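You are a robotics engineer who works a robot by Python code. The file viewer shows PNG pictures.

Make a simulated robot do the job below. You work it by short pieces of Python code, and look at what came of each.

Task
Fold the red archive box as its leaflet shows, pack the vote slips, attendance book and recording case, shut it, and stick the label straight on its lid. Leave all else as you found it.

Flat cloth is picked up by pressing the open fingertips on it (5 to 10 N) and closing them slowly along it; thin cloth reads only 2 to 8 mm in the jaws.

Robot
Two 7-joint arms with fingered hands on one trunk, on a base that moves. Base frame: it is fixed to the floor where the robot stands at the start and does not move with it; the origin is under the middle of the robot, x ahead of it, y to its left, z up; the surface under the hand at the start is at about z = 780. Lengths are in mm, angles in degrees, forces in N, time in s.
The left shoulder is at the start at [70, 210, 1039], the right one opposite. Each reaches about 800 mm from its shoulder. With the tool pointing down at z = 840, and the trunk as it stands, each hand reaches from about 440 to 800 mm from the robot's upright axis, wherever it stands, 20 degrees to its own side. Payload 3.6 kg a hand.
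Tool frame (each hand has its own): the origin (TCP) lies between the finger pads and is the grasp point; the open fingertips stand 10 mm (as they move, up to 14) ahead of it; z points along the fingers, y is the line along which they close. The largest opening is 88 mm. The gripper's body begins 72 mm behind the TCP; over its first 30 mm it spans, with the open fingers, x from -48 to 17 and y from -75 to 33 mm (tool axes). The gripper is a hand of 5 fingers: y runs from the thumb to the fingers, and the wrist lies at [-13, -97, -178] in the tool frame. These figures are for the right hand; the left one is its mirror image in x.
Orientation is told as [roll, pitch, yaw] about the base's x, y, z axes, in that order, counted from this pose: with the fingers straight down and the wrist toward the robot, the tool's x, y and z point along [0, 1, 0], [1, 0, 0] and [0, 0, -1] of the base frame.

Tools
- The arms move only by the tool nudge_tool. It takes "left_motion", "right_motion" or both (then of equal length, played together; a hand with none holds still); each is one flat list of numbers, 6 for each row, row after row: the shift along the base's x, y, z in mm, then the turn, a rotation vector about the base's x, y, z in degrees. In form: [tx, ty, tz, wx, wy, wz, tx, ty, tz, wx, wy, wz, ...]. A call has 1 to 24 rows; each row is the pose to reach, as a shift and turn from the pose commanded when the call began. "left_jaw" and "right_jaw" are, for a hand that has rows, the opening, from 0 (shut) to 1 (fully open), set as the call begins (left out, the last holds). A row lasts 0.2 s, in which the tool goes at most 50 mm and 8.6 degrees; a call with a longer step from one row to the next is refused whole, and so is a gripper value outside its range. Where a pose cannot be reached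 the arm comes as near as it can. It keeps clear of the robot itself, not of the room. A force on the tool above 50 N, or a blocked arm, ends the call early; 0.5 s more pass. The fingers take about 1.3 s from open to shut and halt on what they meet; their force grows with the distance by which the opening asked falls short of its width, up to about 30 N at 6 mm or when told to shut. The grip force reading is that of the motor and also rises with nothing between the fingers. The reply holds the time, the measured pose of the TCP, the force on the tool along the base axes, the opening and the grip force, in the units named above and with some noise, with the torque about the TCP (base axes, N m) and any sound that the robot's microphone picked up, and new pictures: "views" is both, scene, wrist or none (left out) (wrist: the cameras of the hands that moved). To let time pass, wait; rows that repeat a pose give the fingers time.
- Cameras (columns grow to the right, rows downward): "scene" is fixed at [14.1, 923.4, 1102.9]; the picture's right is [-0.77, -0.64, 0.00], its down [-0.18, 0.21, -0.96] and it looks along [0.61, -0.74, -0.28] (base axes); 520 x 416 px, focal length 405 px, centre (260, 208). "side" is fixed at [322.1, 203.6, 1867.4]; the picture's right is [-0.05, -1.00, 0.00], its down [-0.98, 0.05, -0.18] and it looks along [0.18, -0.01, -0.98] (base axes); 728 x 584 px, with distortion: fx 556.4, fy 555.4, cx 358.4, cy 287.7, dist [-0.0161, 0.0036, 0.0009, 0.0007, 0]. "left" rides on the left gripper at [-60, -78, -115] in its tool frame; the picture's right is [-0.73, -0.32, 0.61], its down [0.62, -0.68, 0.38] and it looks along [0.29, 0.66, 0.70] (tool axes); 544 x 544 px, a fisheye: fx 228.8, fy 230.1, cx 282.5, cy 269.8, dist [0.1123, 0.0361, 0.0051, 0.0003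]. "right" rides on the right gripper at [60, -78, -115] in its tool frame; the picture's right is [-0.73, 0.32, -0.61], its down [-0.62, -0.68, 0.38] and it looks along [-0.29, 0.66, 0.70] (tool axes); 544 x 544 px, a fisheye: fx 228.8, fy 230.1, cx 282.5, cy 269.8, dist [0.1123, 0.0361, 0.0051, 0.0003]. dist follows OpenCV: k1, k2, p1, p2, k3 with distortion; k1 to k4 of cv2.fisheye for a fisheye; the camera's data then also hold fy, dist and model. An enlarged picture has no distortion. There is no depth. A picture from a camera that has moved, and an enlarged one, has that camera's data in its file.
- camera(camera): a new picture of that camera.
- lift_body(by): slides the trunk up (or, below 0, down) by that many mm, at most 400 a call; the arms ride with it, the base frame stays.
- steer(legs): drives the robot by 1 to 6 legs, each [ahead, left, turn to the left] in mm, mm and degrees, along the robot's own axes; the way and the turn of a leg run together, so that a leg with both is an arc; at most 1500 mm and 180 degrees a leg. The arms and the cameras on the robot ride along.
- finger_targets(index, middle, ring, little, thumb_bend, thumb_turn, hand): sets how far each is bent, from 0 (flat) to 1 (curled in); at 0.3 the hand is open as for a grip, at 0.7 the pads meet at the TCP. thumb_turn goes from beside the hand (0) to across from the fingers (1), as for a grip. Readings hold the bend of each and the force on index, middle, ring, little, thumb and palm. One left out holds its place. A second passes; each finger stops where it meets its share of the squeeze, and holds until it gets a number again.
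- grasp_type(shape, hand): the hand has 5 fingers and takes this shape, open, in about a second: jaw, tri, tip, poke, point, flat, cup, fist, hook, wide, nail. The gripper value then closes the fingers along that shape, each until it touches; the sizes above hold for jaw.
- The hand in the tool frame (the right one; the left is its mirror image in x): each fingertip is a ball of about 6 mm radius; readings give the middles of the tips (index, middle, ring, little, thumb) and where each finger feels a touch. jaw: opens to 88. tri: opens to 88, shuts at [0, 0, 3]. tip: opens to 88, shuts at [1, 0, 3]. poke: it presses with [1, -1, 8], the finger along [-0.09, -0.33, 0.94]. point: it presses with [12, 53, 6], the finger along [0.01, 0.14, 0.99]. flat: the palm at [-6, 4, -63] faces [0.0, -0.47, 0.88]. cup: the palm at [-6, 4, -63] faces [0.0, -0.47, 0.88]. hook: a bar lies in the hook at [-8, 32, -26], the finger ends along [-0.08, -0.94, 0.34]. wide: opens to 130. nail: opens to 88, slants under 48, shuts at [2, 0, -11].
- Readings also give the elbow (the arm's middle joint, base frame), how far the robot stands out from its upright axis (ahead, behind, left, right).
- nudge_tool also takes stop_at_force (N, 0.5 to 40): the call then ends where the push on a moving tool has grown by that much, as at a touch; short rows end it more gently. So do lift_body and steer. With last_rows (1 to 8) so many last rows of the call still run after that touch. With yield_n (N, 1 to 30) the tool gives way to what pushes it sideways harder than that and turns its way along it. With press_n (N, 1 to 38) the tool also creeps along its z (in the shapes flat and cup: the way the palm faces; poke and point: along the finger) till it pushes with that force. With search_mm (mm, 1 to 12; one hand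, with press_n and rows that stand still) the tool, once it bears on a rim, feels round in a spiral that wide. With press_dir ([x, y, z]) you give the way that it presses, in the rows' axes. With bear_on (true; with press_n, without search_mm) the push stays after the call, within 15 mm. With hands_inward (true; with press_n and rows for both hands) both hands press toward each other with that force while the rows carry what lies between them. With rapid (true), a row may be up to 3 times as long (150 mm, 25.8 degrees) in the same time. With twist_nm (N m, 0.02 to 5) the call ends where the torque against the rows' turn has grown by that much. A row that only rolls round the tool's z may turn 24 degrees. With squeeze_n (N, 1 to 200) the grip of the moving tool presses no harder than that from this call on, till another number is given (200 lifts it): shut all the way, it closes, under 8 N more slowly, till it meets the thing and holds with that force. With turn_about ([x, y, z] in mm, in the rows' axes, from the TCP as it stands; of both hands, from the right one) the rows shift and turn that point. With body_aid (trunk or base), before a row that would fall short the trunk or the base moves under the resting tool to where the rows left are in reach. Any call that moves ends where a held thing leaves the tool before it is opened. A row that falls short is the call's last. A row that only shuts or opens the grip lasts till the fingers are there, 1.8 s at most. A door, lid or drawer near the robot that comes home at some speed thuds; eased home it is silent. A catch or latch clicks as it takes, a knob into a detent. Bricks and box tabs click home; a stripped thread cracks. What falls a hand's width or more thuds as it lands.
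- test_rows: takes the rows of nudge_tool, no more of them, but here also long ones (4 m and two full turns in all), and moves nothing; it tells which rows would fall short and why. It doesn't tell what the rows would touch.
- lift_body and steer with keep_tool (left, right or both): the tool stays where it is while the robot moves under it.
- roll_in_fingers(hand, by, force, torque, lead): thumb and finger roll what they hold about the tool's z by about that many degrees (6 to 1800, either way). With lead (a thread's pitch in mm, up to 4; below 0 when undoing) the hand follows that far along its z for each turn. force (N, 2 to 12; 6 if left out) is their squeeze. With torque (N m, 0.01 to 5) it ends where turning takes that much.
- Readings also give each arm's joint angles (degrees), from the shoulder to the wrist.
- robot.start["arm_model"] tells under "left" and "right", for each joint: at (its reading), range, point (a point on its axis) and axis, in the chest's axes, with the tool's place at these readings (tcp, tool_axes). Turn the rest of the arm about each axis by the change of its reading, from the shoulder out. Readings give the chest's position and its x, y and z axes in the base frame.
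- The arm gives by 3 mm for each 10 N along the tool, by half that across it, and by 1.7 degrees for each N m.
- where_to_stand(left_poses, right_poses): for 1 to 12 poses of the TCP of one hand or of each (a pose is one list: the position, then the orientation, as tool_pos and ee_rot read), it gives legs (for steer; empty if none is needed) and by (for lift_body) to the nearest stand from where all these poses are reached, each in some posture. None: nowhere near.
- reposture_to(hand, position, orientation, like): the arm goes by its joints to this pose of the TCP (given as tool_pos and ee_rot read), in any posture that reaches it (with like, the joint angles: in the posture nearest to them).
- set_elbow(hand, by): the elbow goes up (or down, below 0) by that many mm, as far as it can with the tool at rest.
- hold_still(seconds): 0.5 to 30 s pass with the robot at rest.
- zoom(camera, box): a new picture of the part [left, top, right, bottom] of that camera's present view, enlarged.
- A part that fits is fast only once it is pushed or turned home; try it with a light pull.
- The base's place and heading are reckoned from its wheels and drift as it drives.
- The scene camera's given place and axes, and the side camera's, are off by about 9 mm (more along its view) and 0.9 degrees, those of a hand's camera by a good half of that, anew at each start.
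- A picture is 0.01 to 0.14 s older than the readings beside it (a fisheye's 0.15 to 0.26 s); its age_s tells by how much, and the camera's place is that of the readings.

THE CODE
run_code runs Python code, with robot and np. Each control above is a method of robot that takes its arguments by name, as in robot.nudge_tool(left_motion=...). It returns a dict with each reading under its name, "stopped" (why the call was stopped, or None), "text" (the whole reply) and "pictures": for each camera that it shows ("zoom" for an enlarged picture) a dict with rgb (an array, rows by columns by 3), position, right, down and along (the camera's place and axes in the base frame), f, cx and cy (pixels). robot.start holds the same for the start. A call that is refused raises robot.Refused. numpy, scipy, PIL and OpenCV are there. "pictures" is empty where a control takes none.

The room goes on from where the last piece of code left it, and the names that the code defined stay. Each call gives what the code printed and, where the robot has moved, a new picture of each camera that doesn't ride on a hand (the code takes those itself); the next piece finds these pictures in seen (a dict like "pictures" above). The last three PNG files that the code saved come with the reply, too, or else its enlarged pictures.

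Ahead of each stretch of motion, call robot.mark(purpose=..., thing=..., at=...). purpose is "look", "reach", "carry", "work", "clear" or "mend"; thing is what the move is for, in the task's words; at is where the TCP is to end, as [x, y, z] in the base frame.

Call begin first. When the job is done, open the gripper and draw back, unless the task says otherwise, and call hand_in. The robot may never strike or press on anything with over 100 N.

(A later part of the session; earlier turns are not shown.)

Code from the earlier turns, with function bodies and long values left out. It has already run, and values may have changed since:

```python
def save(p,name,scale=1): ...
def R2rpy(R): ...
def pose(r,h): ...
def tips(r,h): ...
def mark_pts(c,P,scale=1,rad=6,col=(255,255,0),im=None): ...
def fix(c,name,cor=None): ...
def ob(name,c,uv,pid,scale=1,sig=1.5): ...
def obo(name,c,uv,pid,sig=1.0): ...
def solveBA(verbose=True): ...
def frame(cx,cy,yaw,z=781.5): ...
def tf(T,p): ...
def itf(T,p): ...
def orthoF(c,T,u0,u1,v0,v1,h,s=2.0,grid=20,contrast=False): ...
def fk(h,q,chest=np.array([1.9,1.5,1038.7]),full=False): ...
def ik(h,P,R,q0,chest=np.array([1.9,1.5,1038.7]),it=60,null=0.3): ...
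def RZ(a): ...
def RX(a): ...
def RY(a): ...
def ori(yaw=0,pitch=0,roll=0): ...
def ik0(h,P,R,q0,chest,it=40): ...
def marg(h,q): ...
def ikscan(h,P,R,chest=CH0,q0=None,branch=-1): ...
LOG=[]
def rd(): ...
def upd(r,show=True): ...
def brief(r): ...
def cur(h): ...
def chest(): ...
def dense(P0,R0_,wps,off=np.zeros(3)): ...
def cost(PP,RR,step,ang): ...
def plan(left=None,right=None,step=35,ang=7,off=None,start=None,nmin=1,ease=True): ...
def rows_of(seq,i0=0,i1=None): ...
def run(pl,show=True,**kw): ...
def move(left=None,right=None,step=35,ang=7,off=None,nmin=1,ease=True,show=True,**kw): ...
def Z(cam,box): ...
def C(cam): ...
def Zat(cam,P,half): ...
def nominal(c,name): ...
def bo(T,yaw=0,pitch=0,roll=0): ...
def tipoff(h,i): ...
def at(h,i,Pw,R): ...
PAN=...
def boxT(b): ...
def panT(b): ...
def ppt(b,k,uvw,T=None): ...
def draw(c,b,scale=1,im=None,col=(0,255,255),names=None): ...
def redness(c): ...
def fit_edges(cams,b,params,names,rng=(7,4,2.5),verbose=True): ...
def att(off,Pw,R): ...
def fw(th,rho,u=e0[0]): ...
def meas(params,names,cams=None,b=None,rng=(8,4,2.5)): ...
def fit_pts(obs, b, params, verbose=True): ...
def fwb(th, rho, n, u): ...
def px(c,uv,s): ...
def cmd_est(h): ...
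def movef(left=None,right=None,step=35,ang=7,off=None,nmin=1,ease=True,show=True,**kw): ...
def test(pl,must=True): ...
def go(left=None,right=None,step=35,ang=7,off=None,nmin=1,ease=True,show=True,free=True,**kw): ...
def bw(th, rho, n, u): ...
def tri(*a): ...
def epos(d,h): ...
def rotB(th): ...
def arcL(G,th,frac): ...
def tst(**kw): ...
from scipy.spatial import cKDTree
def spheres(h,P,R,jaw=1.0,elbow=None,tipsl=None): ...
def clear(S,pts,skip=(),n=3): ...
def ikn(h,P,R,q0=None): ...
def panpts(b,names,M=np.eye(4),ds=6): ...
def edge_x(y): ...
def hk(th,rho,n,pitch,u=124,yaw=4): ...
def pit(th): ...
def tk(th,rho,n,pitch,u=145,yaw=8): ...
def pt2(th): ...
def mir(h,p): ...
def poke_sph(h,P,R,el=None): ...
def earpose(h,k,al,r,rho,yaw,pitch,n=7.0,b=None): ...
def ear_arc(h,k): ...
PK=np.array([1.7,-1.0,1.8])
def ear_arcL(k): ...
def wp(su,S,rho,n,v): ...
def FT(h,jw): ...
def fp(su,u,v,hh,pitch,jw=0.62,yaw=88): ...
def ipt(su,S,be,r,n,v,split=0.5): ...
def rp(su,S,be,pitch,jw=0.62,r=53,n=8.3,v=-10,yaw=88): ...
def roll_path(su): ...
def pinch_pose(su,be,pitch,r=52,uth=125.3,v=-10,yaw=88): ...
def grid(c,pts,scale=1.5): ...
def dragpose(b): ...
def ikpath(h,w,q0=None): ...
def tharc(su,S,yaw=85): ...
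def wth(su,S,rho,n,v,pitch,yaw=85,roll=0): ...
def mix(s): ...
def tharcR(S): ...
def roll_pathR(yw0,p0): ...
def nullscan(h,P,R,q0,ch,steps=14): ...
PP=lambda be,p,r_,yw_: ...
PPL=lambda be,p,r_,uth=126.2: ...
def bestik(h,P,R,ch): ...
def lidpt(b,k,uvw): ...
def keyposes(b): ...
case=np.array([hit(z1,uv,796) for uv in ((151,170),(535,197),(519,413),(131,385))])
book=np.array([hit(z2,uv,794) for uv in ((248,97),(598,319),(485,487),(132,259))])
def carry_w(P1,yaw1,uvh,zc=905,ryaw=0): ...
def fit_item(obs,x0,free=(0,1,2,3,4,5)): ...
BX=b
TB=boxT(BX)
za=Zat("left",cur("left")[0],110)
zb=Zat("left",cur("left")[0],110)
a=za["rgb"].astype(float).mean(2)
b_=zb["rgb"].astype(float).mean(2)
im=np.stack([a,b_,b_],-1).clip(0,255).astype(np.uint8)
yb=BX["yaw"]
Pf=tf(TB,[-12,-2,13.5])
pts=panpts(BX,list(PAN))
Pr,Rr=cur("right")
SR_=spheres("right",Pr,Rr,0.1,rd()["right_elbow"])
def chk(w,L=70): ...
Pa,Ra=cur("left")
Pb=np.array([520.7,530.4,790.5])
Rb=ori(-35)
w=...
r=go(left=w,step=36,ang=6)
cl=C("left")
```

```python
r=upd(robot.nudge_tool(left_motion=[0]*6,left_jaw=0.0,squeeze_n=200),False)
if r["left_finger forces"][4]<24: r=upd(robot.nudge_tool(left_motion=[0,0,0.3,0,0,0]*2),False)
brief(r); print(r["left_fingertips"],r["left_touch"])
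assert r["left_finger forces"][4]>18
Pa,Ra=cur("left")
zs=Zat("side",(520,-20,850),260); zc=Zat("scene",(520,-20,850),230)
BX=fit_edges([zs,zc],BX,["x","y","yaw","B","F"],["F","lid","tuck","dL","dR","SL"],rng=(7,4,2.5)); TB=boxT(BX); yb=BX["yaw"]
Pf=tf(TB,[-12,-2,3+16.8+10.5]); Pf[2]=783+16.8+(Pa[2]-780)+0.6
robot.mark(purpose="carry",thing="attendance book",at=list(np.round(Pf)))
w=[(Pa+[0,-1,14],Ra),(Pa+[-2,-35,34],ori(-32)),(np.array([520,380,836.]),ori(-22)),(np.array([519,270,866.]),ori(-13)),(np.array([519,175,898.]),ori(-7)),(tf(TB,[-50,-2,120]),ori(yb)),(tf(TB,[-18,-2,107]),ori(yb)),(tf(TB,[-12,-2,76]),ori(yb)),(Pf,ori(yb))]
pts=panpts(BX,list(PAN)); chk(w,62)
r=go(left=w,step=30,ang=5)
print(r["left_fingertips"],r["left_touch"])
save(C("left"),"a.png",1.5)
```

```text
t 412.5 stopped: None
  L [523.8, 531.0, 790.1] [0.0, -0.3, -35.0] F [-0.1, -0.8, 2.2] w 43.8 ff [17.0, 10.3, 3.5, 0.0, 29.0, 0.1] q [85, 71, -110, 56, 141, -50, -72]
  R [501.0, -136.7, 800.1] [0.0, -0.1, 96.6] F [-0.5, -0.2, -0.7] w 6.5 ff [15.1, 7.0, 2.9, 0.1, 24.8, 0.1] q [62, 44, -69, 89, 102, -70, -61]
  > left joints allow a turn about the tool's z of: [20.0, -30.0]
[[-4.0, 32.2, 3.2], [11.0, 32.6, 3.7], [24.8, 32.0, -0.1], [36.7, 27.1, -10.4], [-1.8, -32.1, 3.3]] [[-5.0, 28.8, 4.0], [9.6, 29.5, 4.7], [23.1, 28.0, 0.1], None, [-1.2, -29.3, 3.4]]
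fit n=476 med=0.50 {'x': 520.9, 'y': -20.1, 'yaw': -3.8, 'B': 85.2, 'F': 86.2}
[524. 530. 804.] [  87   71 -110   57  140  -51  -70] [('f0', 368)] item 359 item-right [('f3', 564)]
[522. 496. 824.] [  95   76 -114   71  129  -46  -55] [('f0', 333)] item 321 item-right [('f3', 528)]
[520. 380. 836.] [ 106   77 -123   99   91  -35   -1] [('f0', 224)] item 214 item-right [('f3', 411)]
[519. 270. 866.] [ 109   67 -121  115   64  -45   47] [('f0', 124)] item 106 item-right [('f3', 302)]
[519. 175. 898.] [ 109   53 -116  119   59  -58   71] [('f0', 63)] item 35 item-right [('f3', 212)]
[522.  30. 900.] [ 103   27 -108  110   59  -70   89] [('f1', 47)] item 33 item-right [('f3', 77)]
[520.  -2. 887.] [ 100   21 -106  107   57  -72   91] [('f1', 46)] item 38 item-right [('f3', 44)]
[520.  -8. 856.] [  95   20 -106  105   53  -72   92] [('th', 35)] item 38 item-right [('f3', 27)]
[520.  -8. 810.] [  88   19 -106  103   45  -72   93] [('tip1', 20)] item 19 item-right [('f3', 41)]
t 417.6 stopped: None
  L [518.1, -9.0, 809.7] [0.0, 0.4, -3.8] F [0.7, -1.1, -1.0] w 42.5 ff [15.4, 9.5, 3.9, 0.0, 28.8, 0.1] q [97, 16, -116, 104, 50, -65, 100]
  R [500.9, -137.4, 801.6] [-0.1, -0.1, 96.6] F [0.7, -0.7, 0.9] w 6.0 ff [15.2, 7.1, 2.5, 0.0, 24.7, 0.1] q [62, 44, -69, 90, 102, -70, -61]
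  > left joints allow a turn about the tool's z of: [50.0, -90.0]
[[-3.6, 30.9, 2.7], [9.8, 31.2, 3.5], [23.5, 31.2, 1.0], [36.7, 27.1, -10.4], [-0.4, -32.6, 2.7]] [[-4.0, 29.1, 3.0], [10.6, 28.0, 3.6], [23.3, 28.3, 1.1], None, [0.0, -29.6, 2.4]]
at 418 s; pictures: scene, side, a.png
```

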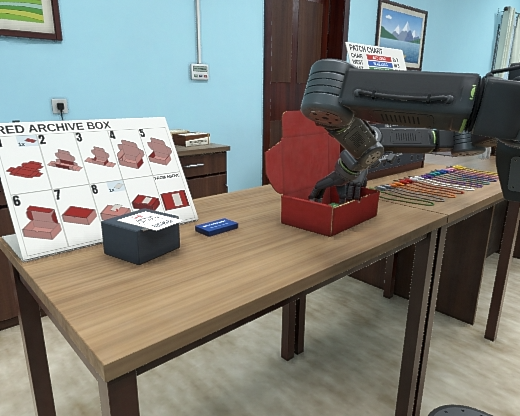

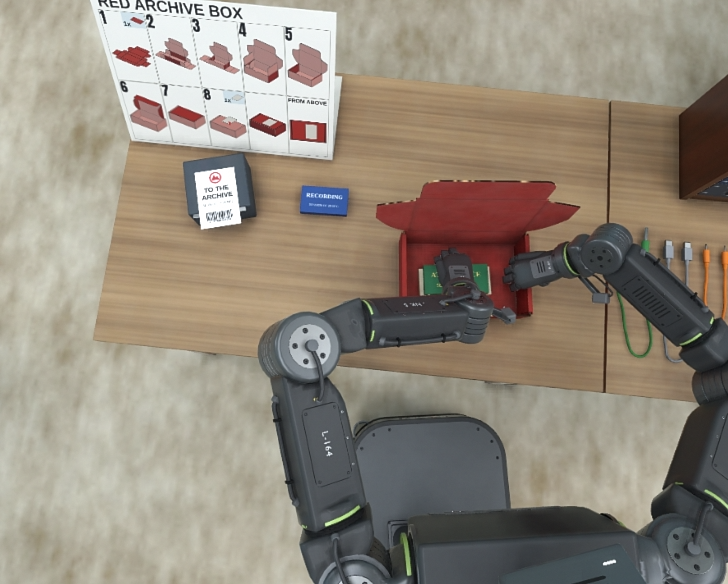

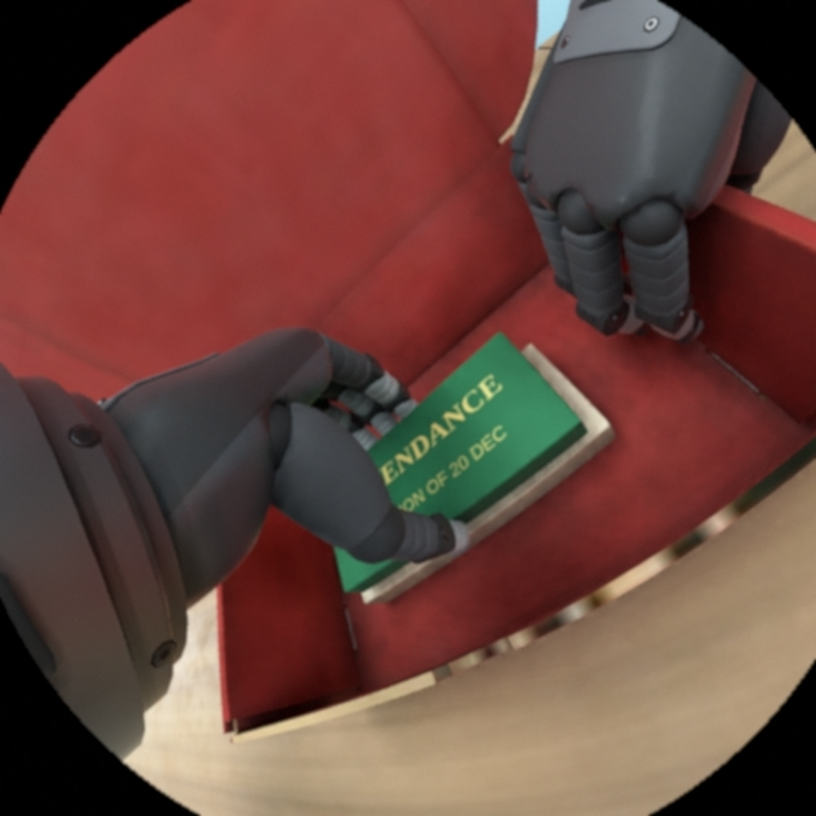

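```python
Pa,Ra=cur("left")
Pc=np.array([695.9,239.7,790.8]); Rc=ori(-7.1)
w=[(Pa+[0,0,35],Ra),(Pa+[0,22,76],Ra),(np.array([519,100,893.]),ori(-5)),(np.array([535,210,886.]),ori(-7)),(np.array([610,256,865.]),ori(-7)),(Pc+[-6,6,42],Rc),(Pc+[0,0,22],Rc),(Pc,Rc)]
q=None
PP,RR=dense(Pa,Ra,w,np.zeros(3))
for i in np.linspace(0,len(PP)-1,14).astype(int):
    R=RR[i].as_matrix() if hasattr(RR[i],"as_matrix") else RR[i]
    q,e,el=ikn("left",PP[i],R,q); print(np.round(PP[i]),np.round(q).astype(int),clear(spheres("left",PP[i],R,0.82,el),pts,n=2))
robot.mark(purpose="clear",thing="attendance book",at=list(np.round(Pa+[0,0,75])))
r=upd(robot.nudge_tool(left_motion=[0,0,-0.5,0,0,0]*2,left_jaw=0.82),False); print(r["left_gripper_width"],r["stopped"])
robot.mark(purpose="reach",thing="recording case",at=list(Pc))
r=go(left=w,step=34,ang=6)
cl=C("left"); grid(cl,[(p,(255,0,0)) for p in case],1.6).save("a.png")
```

```text
[518.  -9. 810.] [  97   16 -117  103   50  -65   99] [('tip1', 18), ('tip0', 19)]
[518.  -9. 847.] [ 101   18 -114  105   55  -66   97] [('th', 24), ('thtip', 27)]
[518.  10. 884.] [ 105   22 -113  108   60  -67   93] [('thtip', 37), ('tip1', 40)]
[518.  42. 890.] [ 107   28 -114  112   59  -66   91] [('tip2', 36), ('thtip', 40)]
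[519.  84. 893.] [ 108   35 -115  115   58  -63   87] [('tip1', 26), ('thtip', 28)]
[520. 124. 893.] [ 109   43 -117  117   58  -60   81] [('tip0', 34), ('thtip', 38)]
[525. 167. 890.] [ 110   50 -119  117   59  -56   74] [('f0', 49), ('tip0', 50)]
[532. 202. 887.] [ 111   55 -121  116   60  -53   67] [('f0', 60), ('tip0', 66)]
[550. 229. 882.] [ 111   56 -122  111   63  -49   60] [('f0', 73), ('tip0', 82)]
[587. 251. 872.] [ 108   53 -122  100   68  -44   52] [('f0', 87), ('f1', 101)]
[623. 256. 861.] [ 105   48 -122   89   74  -40   46] [('f0', 93), ('cam', 96)]
[665. 251. 849.] [ 100   41 -120   76   81  -37   37] [('cam', 58), ('stalk', 78)]
[692. 244. 829.] [  95   35 -119   65   87  -35   31] [('cam', 34), ('stalk', 63)]
[696. 240. 791.] [  91   32 -119   60   86  -32   31] [('cam', 26), ('stalk', 58)]
72.0 None
t 423.2 stopped: None
  L [697.7, 240.5, 790.7] [0.0, -0.1, -7.1] F [-0.4, -0.2, 0.0] w 71.9 ff [0.0, 0.0, 0.1, 0.0, 0.1, 0.0] q [90, 33, -116, 60, 83, -33, 32]
  R [502.9, -136.5, 800.7] [-0.1, -0.1, 96.6] F [0.6, 0.5, -0.4] w 5.9 ff [15.2, 7.0, 2.5, 0.0, 24.1, 0.0] q [62, 44, -69, 89, 102, -70, -61]
  > left joints allow a turn about the tool's z of: [0.0, -80.0]
at 423 s; pictures: scene, side, a.png
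```

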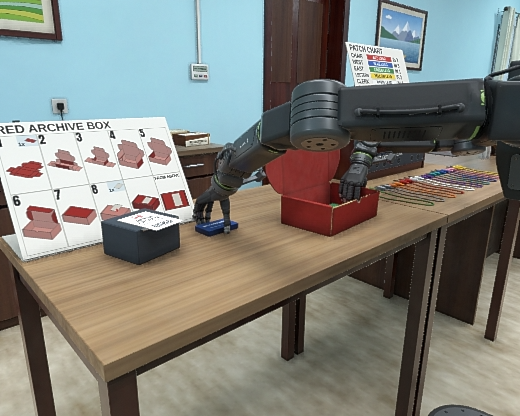

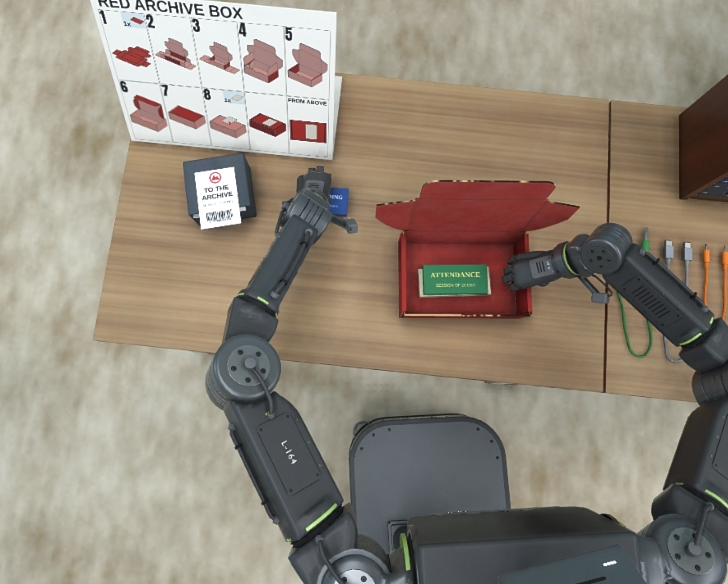

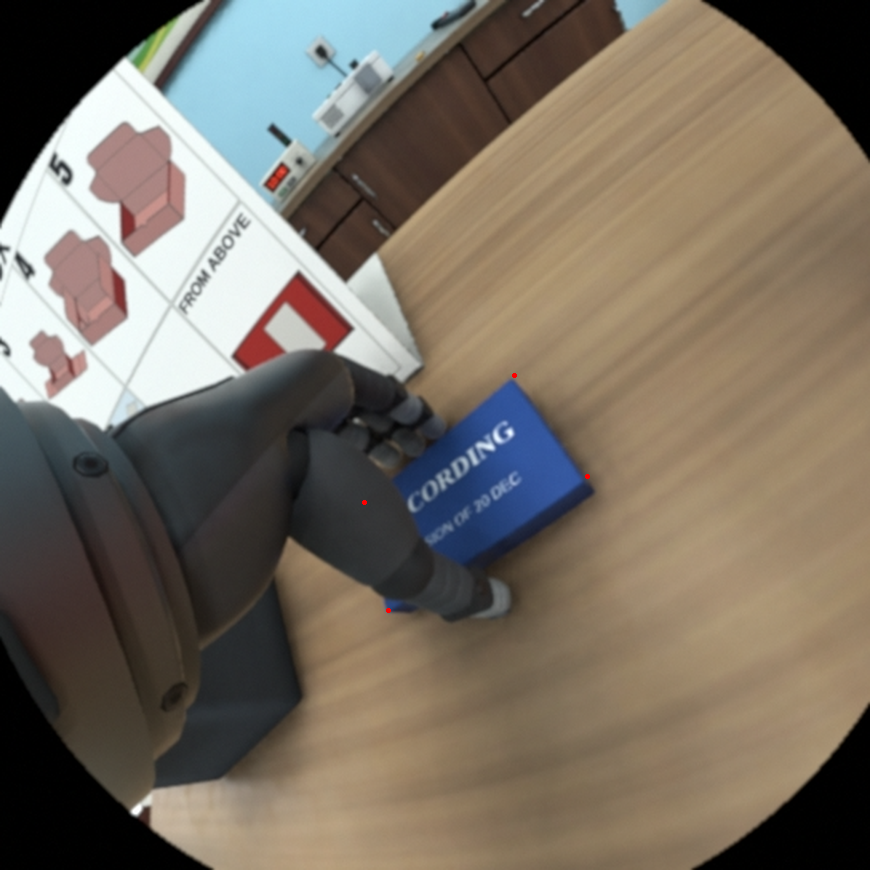

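```python
save(Z("side",[120,85,340,160]),"b.png",2)
save(Z("left",[120,130,260,270]),"c.png",1.5)
r=upd(robot.nudge_tool(left_motion=[0]*6,left_jaw=0.0,squeeze_n=200),False)
if r["left_finger forces"][4]<24: r=upd(robot.nudge_tool(left_motion=[0,0,0.3,0,0,0]*2),False)
brief(r); print(r["left_fingertips"],r["left_touch"])
assert r["left_finger forces"][4]>18
Pa,Ra=cur("left")
Pf=tf(TB,[-13,-1,0]); Pf[2]=783+16.8+14+(Pa[2]-780)+0.8
robot.mark(purpose="carry",thing="recording case",at=list(np.round(Pf)))
w=[(Pa+[0,1,14],Ra),(Pa+[-25,10,36],Ra),(np.array([600,252,846.]),ori(-7)),(np.array([535,212,876.]),ori(-6)),(np.array([521,140,897.]),ori(-5)),(tf(TB,[-55,-1,118]),ori(yb)),(tf(TB,[-20,-1,106]),ori(yb)),(tf(TB,[-13,-1,78]),ori(yb)),(Pf,ori(yb))]
chk(w,47)
r=go(left=w,step=30,ang=5)
print(r["left_fingertips"],r["left_touch"])
save(C("left"),"a.png",1.5)
```

```text
t 425.5 stopped: None
  L [696.3, 238.1, 791.3] [0.0, -0.1, -7.1] F [0.1, -1.2, -0.5] w 41.1 ff [15.9, 9.2, 4.2, 0.0, 29.0, 0.0] q [90, 33, -116, 61, 83, -33, 32]
  R [502.9, -136.5, 800.7] [-0.1, -0.1, 96.6] F [1.0, 0.5, -0.6] w 5.9 ff [15.1, 7.0, 2.4, 0.1, 24.1, 0.1] q [62, 44, -69, 89, 102, -70, -61]
  > left joints allow a turn about the tool's z of: [0.0, -80.0]
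[[-5.2, 32.9, 4.4], [10.0, 30.6, 3.0], [22.5, 30.6, 0.7], [35.2, 27.1, -9.8], [-0.5, -31.0, 3.1]] [[-5.6, 28.8, 3.7], [9.9, 27.4, 2.7], [23.0, 26.9, 0.4], None, [-1.2, -27.0, 2.7]]
[696. 239. 805.] [  91   33 -116   61   84  -34   31] [('cam', 27)] item 118 item-right [('f3', 323)]
[671. 248. 827.] [  96   39 -118   73   79  -36   38] [('cam', 50)] item 107 item-right [('f3', 320)]
[600. 252. 846.] [ 104   51 -123   96   66  -40   53] [('f0', 89)] item 91 item-right [('f3', 308)]
[535. 212. 876.] [ 110   55 -123  115   58  -51   68] [('f0', 69)] item 68 item-right [('f3', 262)]
[521. 140. 897.] [ 111   45 -119  118   58  -59   80] [('tip0', 47)] item 30 item-right [('f3', 193)]
[524.  35. 898.] [ 108   26 -114  111   60  -66   91] [('f1', 46)] item 32 item-right [('f3', 94)]
[521.  -0. 886.] [ 105   20 -113  107   60  -67   94] [('f1', 45)] item 49 item-right [('f3', 58)]
[521.  -7. 858.] [ 101   18 -113  105   56  -67   96] [('th', 37)] item 50 item-right [('f3', 43)]
[521.  -7. 826.] [  97   17 -115  104   51  -66   98] [('th', 28)] item 34 item-right [('f3', 51)]
t 430.4 stopped: None
  L [522.2, -5.8, 826.7] [-0.1, 0.0, -4.1] F [0.2, 0.1, -0.2] w 40.4 ff [15.7, 9.1, 4.3, 0.1, 29.0, 0.0] q [99, 17, -116, 105, 52, -65, 99]
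  R [502.9, -137.0, 800.7] [-0.1, -0.1, 96.6] F [0.6, 0.8, 1.2] w 5.9 ff [15.5, 7.0, 2.5, 0.0, 24.4, 0.0] q [62, 44, -69, 89, 102, -70, -61]
  > left joints allow a turn about the tool's z of: [50.0, -90.0]
[[-6.0, 30.6, 2.4], [9.8, 30.8, 3.5], [22.5, 30.6, 0.7], [35.2, 27.1, -9.8], [-0.3, -30.3, 2.1]] [[-6.2, 28.2, 2.9], [9.6, 28.7, 3.1], [23.9, 27.9, -0.2], None, [0.7, -28.1, 3.4]]
at 430 s; pictures: scene, side, b.png, c.png, a.png
```

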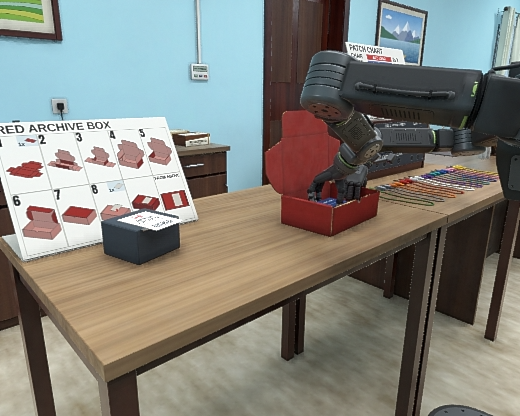

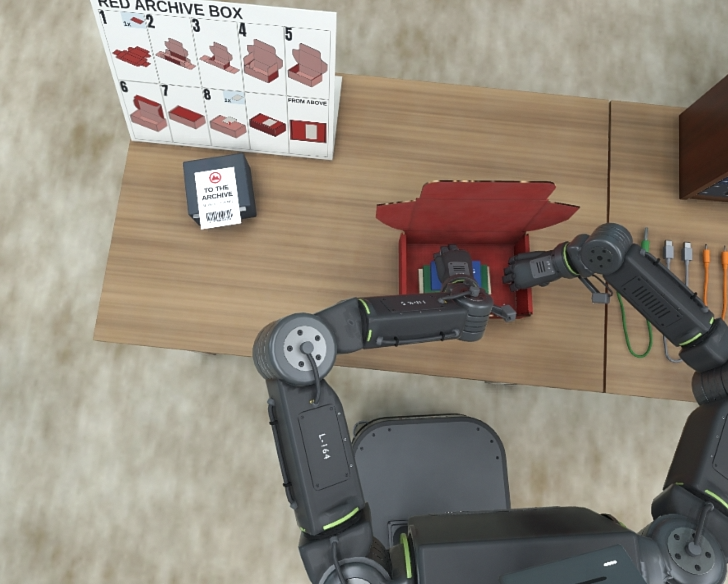

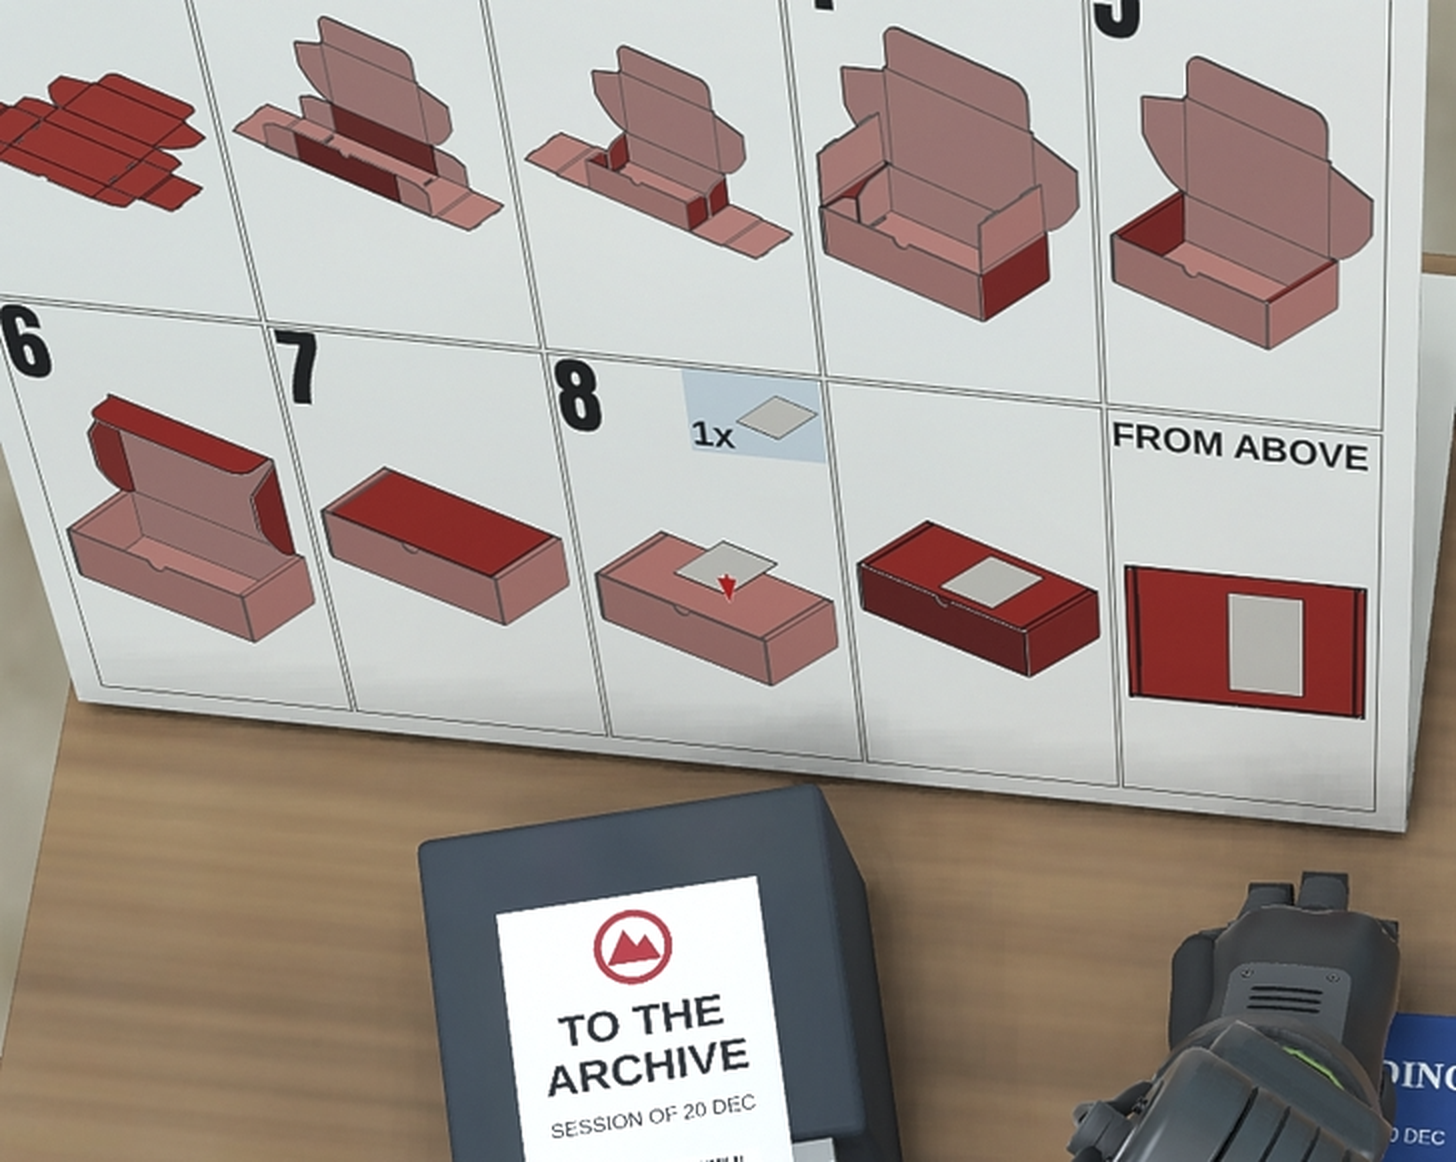

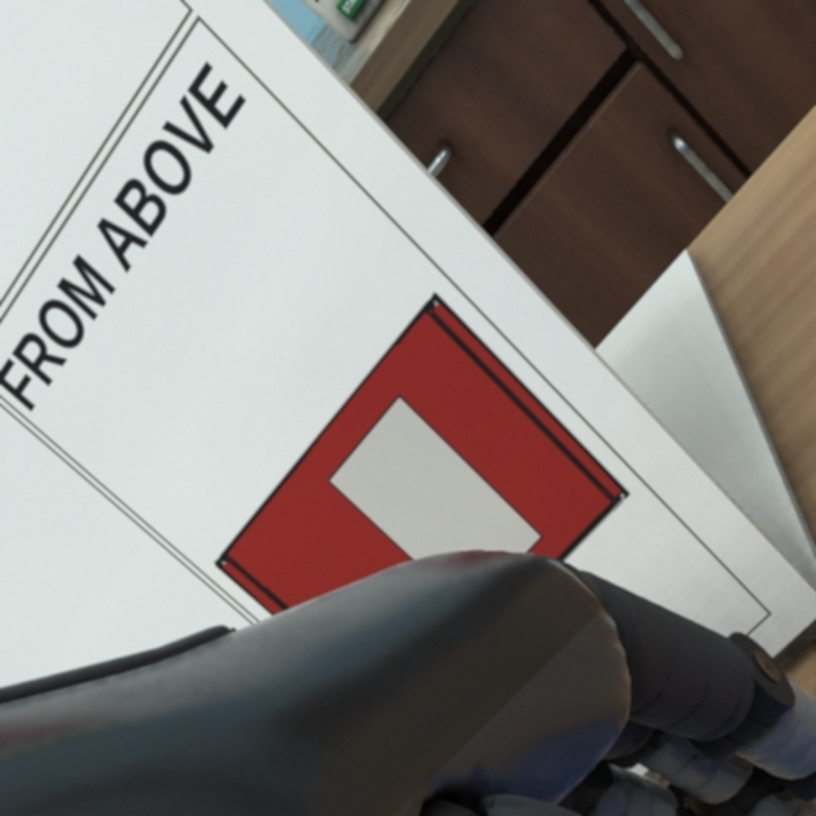

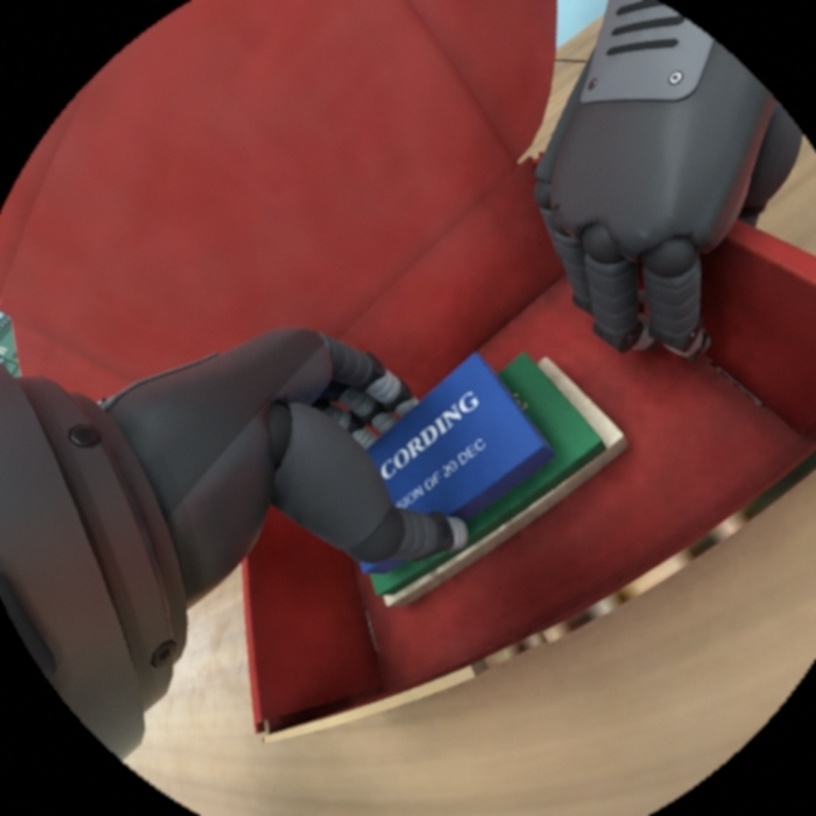

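```python
zs=Zat("side",(520,-20,850),260); zc=Zat("scene",(520,-20,850),230)
BX=fit_edges([zs,zc],BX,["x","y","yaw","B","F","lid","dL","dR"],["F","lid","tuck","dL","dR","SL"],rng=(7,4,2.5)); TB=boxT(BX); yb=BX["yaw"]
def flap_pose(h,b,a,r=52,hh=68,off=7,th=0,yw=80,pit=-45,roll=0):
    su=-1 if h=="left" else 1; k="dL" if h=="left" else "dR"
    bb=dict(b,lid=b["lid"]+th); bb[k]=a
    return att(mir(h,PK),ppt(bb,k,(su*(107.7+r),146.5+hh,-off)),bo(boxT(b),su*yw,pit,roll)),bb
ch=chest()
for yw,pit in ((80,-48),(80,-42),(75,-45),(70,-45),(70,-50),(65,-50),(60,-50),(75,-38)):
    (P,R),bb=flap_pose("left",BX,0,off=12,yw=yw,pit=pit)
    m,q=bestik("left",P,R,ch)[-1]
    el=fk("left",q,ch,True)[2][3] if q is not None else None
    print(yw,pit,round(m),None if q is None else np.round(q).astype(int),clear(poke_sph("left",P,R,el),panpts(bb,list(PAN),ds=3),n=4))
print([ (L["left_fingertips"]) for L in LOG if L.get("left_shape")=="poke"][-1:],[ (L["right_fingertips"]) for L in LOG if L.get("right_shape")=="poke"][-1:])
```

```text
fit n=409 med=0.45 {'x': 521.2, 'y': -21.9, 'yaw': -3.5, 'B': 86.3, 'F': 86.3, 'lid': -1.2, 'dL': 0.2, 'dR': -0.7}
80 -48 6 [ 68  32 -66  43 155 -75 -94] [('idx', -1), ('tht', 4), ('thk', 7), ('mid', 9)]
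80 -42 9 [ 72  33 -72  46 154 -72 -91] [('idx', -3), ('tht', 1), ('thk', 6), ('mid', 10)]
75 -45 15 [ 65  36 -62  54 149 -65 -88] [('idx', -4), ('tht', 2), ('thk', 6), ('mid', 9)]
70 -45 23 [ 60  38 -54  62 141 -58 -82] [('idx', -5), ('tht', 1), ('thk', 6), ('mid', 8)]
70 -50 21 [ 56  36 -48  61 142 -60 -85] [('idx', -2), ('tht', 3), ('thk', 6), ('mid', 7)]
65 -50 27 [ 51  38 -43  68 137 -53 -81] [('idx', -3), ('tht', 2), ('mid', 6), ('thk', 6)]
60 -50 33 [ 46  37 -37  74 129 -48 -75] [('idx', -4), ('tht', 2), ('mid', 5), ('thk', 6)]
75 -38 18 [ 69  37 -66  57 144 -63 -82] [('idx', -3), ('tht', -2), ('thk', 5), ('mid', 10)]
[[[-1.8, 0.4, 3.3], [6.9, -2.6, -39.3], [20.7, -6.4, -45.9], [31.1, -6.8, -51.8], [-5.0, -3.2, -35.0]]] [[[2.6, -1.7, 1.9], [-7.2, -3.7, -40.8], [-21.2, -6.4, -46.0], [-31.6, -7.7, -52.1], [5.1, -2.6, -33.9]]]
at 430 s; pictures: 790_zoom.png, 791_zoom.png
```

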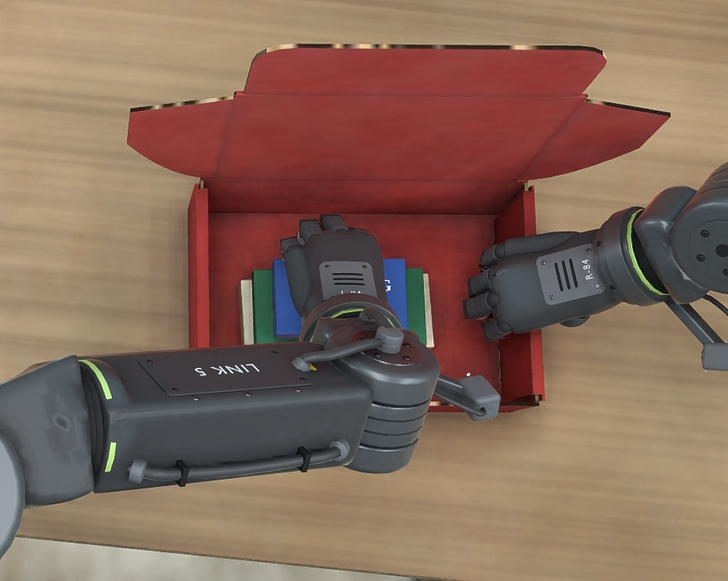

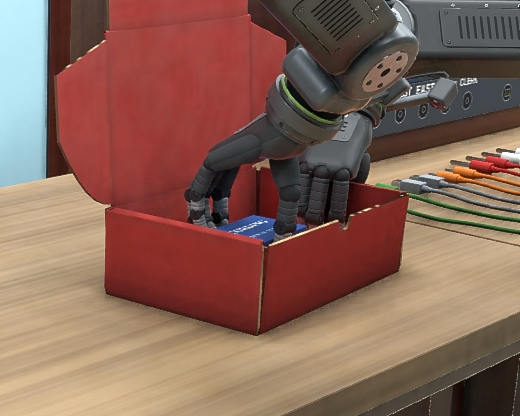

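```python
Pa,Ra=cur("left")
Rf=bo(TB,-68,-50,0)
Ps=tf(TB,[-212,40,141])
w=[(Pa+[0,0,28],Ra),(Pa+[0,22,66],bo(TB,-4,-3,0)),(tf(TB,[-115,-2,128]),bo(TB,-25,-18,0)),(tf(TB,[-185,12,140]),bo(TB,-52,-38,0)),(Ps,Rf)]
pts=panpts(BX,list(PAN)); q=None
PP,RR=dense(Pa,Ra,w,np.zeros(3))
for i in np.linspace(0,len(PP)-1,12).astype(int):
    R=RR[i].as_matrix() if hasattr(RR[i],"as_matrix") else RR[i]
    q,e,el=ikn("left",PP[i],R,q); S=spheres("left",PP[i],R,0.82,el); print(np.round(PP[i]),np.round(q).astype(int),clear(S,pts,n=2),round(min(s[1][2]-s[2] for s in S)))
t=tst(left=w); print(t)
assert t.startswith("every")
robot.mark(purpose="clear",thing="recording case",at=list(np.round(Pa+[0,20,65])))
r=upd(robot.nudge_tool(left_motion=[0,0,-1.5,0,0,0]*2,left_jaw=0.82),False); print(r["left_gripper_width"],r["stopped"])
robot.mark(purpose="reach",thing="left dust flap of the lid",at=list(np.round(Ps)))
r=go(left=w,step=32,ang=7)
r=upd(robot.grasp_type(shape="poke",hand="left")); print(r["left_fingertips"])
save(Zat("scene",(560,120,890),200),"a.png",1.8)
```

```text
[522.  -6. 827.] [  99   17 -116  104   52  -64   98] [('th', 24), ('thtip', 29)] 817
[522.  -6. 855.] [ 102   18 -115  105   56  -66   96] [('th', 30), ('thtip', 31)] 845
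[522.   6. 883.] [ 105   22 -114  109   56  -65   94] [('tip2', 34), ('tip1', 34)] 873
[522.  25. 896.] [ 107   28 -115  114   52  -62   91] [('tip2', 35), ('tip1', 36)] 884
[524.  55. 903.] [ 108   37 -117  120   43  -54   87] [('tip2', 35), ('tip3', 36)] 886
[525.  85. 907.] [ 108   46 -119  123   35  -44   81] [('thtip', 31), ('tip2', 35)] 887
[528. 108. 911.] [ 107   54 -121  123   29  -31   76] [('tip2', 35), ('tip3', 35)] 887
[532. 129. 915.] [ 107   61 -123  119   25  -15   71] [('tip3', 34), ('tip2', 34)] 887
[538. 148. 918.] [ 105   64 -123  113   22    2   67] [('tip3', 32), ('tip2', 33)] 887
[545. 164. 920.] [ 100   65 -121  105   20   18   64] [('tip2', 30), ('tip3', 32)] 886
[557. 177. 921.] [  96   62 -118   93   21   35   62] [('tip2', 26), ('tip3', 33)] 883
[574. 187. 921.] [  91   56 -116   78   22   53   61] [('tip2', 24), ('tip1', 27)] 881
every row is in reach
63.3 None
t 435.6 stopped: None
  L [574.3, 186.1, 916.9] [0.1, -49.9, -71.3] F [-0.5, -0.1, 0.8] w 74.6 ff [0.1, 0.0, 0.0, 0.1, 0.1, 0.1] q [91, 56, -116, 79, 22, 52, 60]
  R [502.8, -136.5, 800.7] [-0.1, -0.1, 96.6] F [0.3, -1.5, -0.7] w 5.9 ff [15.3, 6.8, 1.6, 0.1, 24.2, 0.1] q [62, 44, -69, 89, 102, -70, -61]
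  > left joints allow a turn about the tool's z of: [40.0, -220.0]
t 437.2 stopped: None
  L [574.2, 186.0, 916.9] [0.0, -49.9, -71.3] F [0.0, -0.2, 0.7] w 0.1 ff [0.0, 0.0, 0.0, 0.0, 0.1, 0.0] q [91, 56, -116, 79, 22, 52, 60]
  R [502.8, -136.5, 800.7] [-0.1, -0.1, 96.6] F [1.0, 0.3, 0.2] w 5.9 ff [15.3, 6.9, 1.7, 0.1, 24.2, 0.1] q [62, 44, -69, 89, 102, -70, -61]
[[-0.4, 5.8, 4.1], [7.5, -2.9, -35.7], [21.7, -6.1, -41.9], [31.0, -6.5, -44.6], [-8.9, 0.7, -32.0]]
at 437 s; pictures: scene, side, a.png
```

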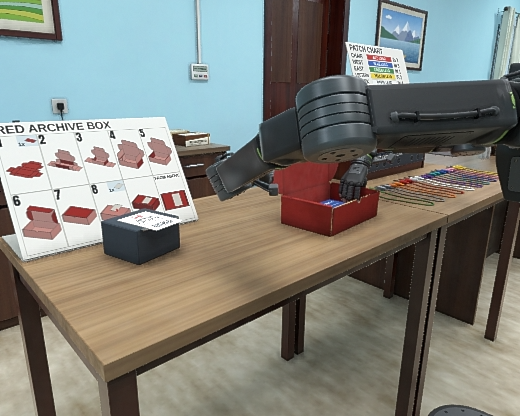

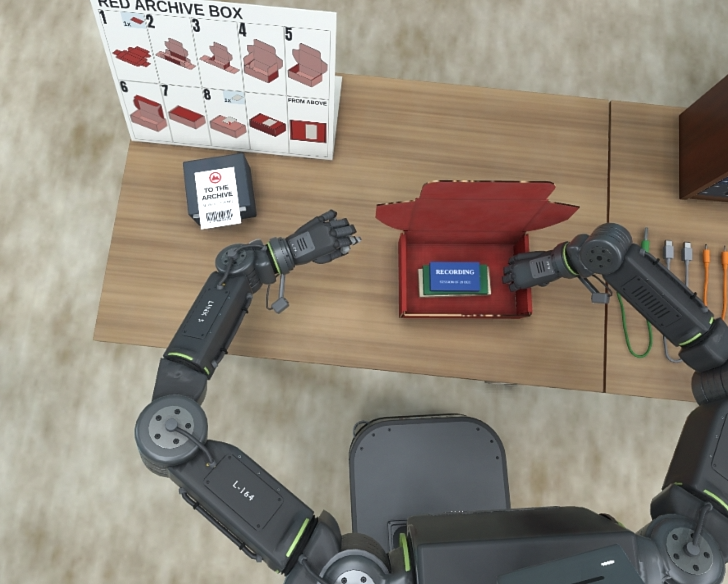

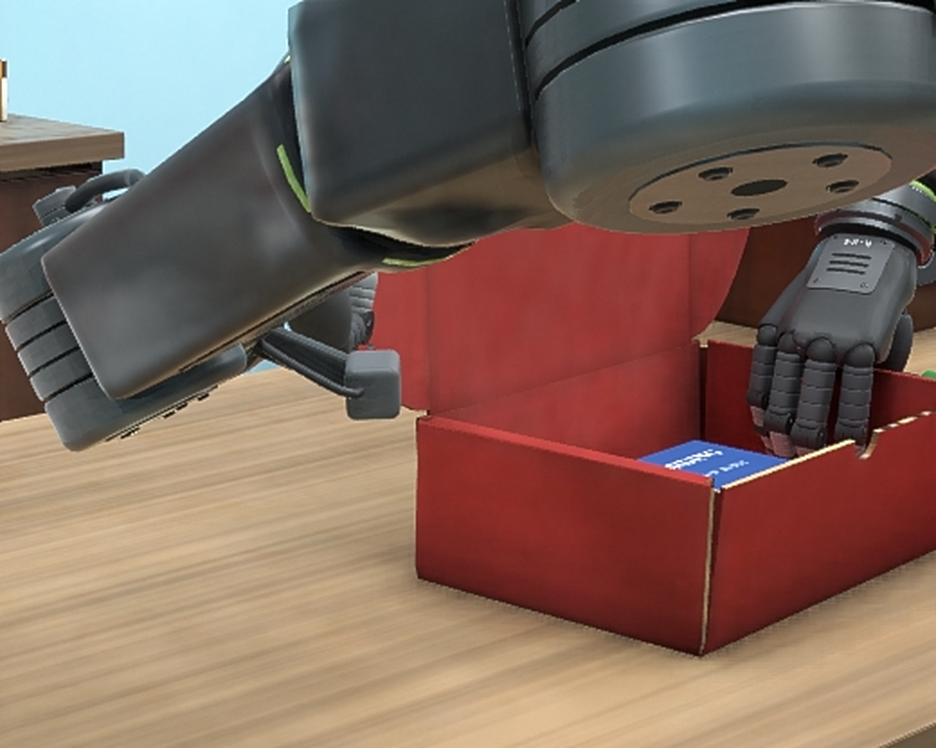

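```python
def flap_path(h,b,angs,yw=68,pit=-50):
    th=lambda a: np.interp(a,[0,15,30,45,60,80],[0,5,8,6,3,0])
    rr=lambda a: np.interp(a,[0,60,100,140],[53,51,50,51])
    return [flap_pose(h,b,a,r=rr(a),off=np.interp(a,[0,30,60],[11,9,6]),th=th(a),yw=yw,pit=pit) for a in angs]
pre=[flap_pose("left",BX,0,r=88,off=8,yw=68,pit=-50)[0],flap_pose("left",BX,0,r=70,off=19,yw=68,pit=-50)[0],flap_pose("left",BX,0,r=56,off=18,yw=68,pit=-50)[0]]
fp=flap_path("left",BX,[5,15,30,45,60,75,90,105,120,130,138])
q=None
for (P,R),bb in [(x,BX) for x in pre]+fp:
    q,e,el=ikn("left",P,R,q); S=poke_sph("left",P,R,el)
    a=bb["dL"]
    while a<170 and clear(S,panpts(dict(bb,dL=a),["dL"],ds=3),n=1)[0][1]<0: a+=2
    print(np.round(itf(TB,P)),np.round(q).astype(int),"a",round(bb["dL"]),"->",round(a),clear(S,panpts(dict(bb,dL=a),["dL"],ds=3),n=2),clear(S,panpts(bb,["lid","tuck","SL","pL","F","B"]),n=1))
print(tst(left=pre+[x[0] for x in fp]))
```

```text
[-197.   97.  141.] [  88   44 -115   61   24   58   64] a 0 -> 0 [('idx', 23), ('mid', 33)] [('idx', 86)]
[-179.  108.  140.] [  88   40 -115   59   25   57   64] a 0 -> 0 [('idx', 13), ('tht', 20)] [('idx', 69)]
[-165.  107.  141.] [  88   40 -114   61   25   55   64] a 0 -> 0 [('idx', 3), ('tht', 6)] [('idx', 56)]
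[-163.   93.  142.] [  89   43 -114   67   25   52   62] a 5 -> 7 [('idx', 0), ('tht', 4)] [('idx', 52)]
[-163.   79.  142.] [  89   46 -114   72   25   50   61] a 15 -> 15 [('idx', 2), ('tht', 6)] [('idx', 52)]
[-159.   61.  141.] [  90   49 -114   78   25   47   60] a 30 -> 30 [('idx', 4), ('tht', 9)] [('idx', 51)]
[-152.   50.  142.] [  90   51 -114   82   25   44   58] a 45 -> 45 [('idx', 3), ('tht', 11)] [('idx', 51)]
[-141.   43.  144.] [  90   51 -114   85   26   42   57] a 60 -> 60 [('idx', 3), ('tht', 13)] [('idx', 51)]
[-129.   39.  146.] [  90   51 -113   88   26   40   57] a 75 -> 75 [('idx', 4), ('mid', 14)] [('ring', 47)]
[-117.   37.  147.] [  90   51 -112   89   27   37   56] a 90 -> 90 [('idx', 6), ('mid', 15)] [('ring', 41)]
[-103.   37.  147.] [  89   49 -111   90   28   35   55] a 105 -> 105 [('idx', 7), ('mid', 14)] [('lit', 33)]
[-90.  40. 146.] [  89   48 -111   90   29   34   54] a 120 -> 120 [('idx', 7), ('mid', 13)] [('lit', 23)]
[-82.  44. 146.] [  88   46 -110   89   29   33   54] a 130 -> 130 [('idx', 8), ('ring', 9)] [('lit', 15)]
[-76.  48. 146.] [  88   45 -110   88   29   33   54] a 138 -> 138 [('ring', 6), ('lit', 7)] [('lit', 10)]
every row is in reach
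at 437 s; pictures: scene, side
```

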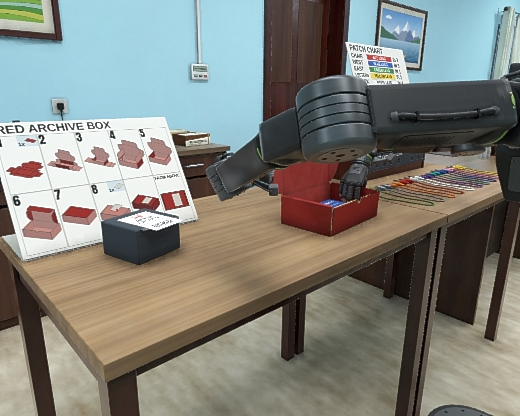

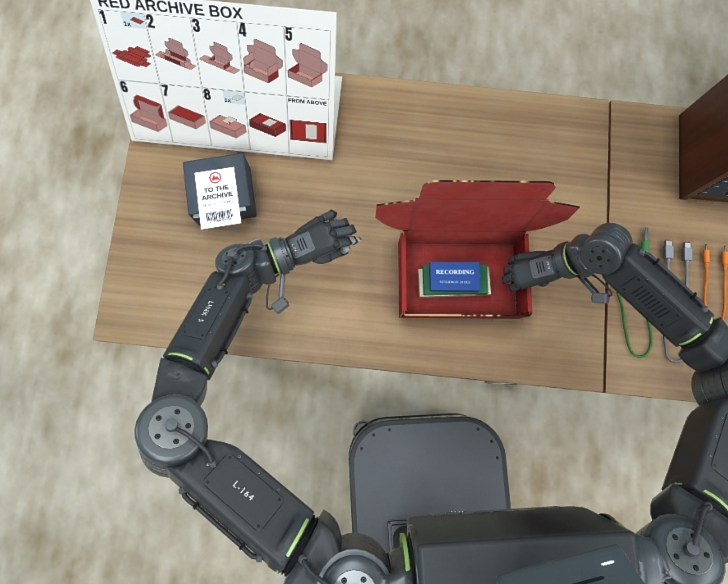

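```python
robot.mark(purpose="work",thing="left dust flap of the lid",at=list(np.round(fp[6][0][0])))
r=go(left=pre+[x[0] for x in fp[:7]],step=13,ang=6)
print(r["left_fingertips"],r["left_touch"])
zs=Zat("side",(540,20,880),230); zc=Zat("scene",(540,20,880),230)
b=fit_edges([zs,zc],dict(BX,dL=90),["x","y","yaw","B","lid","dR"],["F","lid","tuck","dR","SL"],rng=(14,7,4,2.5))
draw(zs,b,1.4,names=["F","B","lid","tuck","dL","dR","SL","SR"]).save("a.png"); draw(C("right"),b,1.8,names=["lid","dL"]).save("b.png")
```

```text
t 441.1 stopped: None
  L [566.2, 90.9, 927.3] [-0.3, -50.1, -71.5] F [0.6, 0.4, 0.0] w 0.1 ff [0.0, 0.1, 0.0, 0.1, 0.9, 0.0] q [88, 51, -110, 90, 24, 37, 58]
  R [502.7, -136.8, 800.6] [-0.1, 0.0, 96.9] F [-0.2, -1.3, 0.2] w 6.6 ff [11.3, 8.1, 4.8, 1.4, 26.4, 0.1] q [62, 44, -69, 89, 102, -70, -61]
  > left joints allow a turn about the tool's z of: [70.0, -240.0]
[[-1.8, -0.1, 1.3], [8.4, -3.1, -39.2], [21.5, -6.5, -46.9], [30.9, -6.6, -51.7], [-4.8, -1.9, -34.8]] [None, None, None, None, [-17.8, -26.9, -63.9]]
fit n=162 med=0.58 {'x': 512.2, 'y': -19.1, 'yaw': 2.4, 'B': 93.2, 'lid': 5.0, 'dR': -5.2}
at 441 s; pictures: scene, side, a.png, b.png
```

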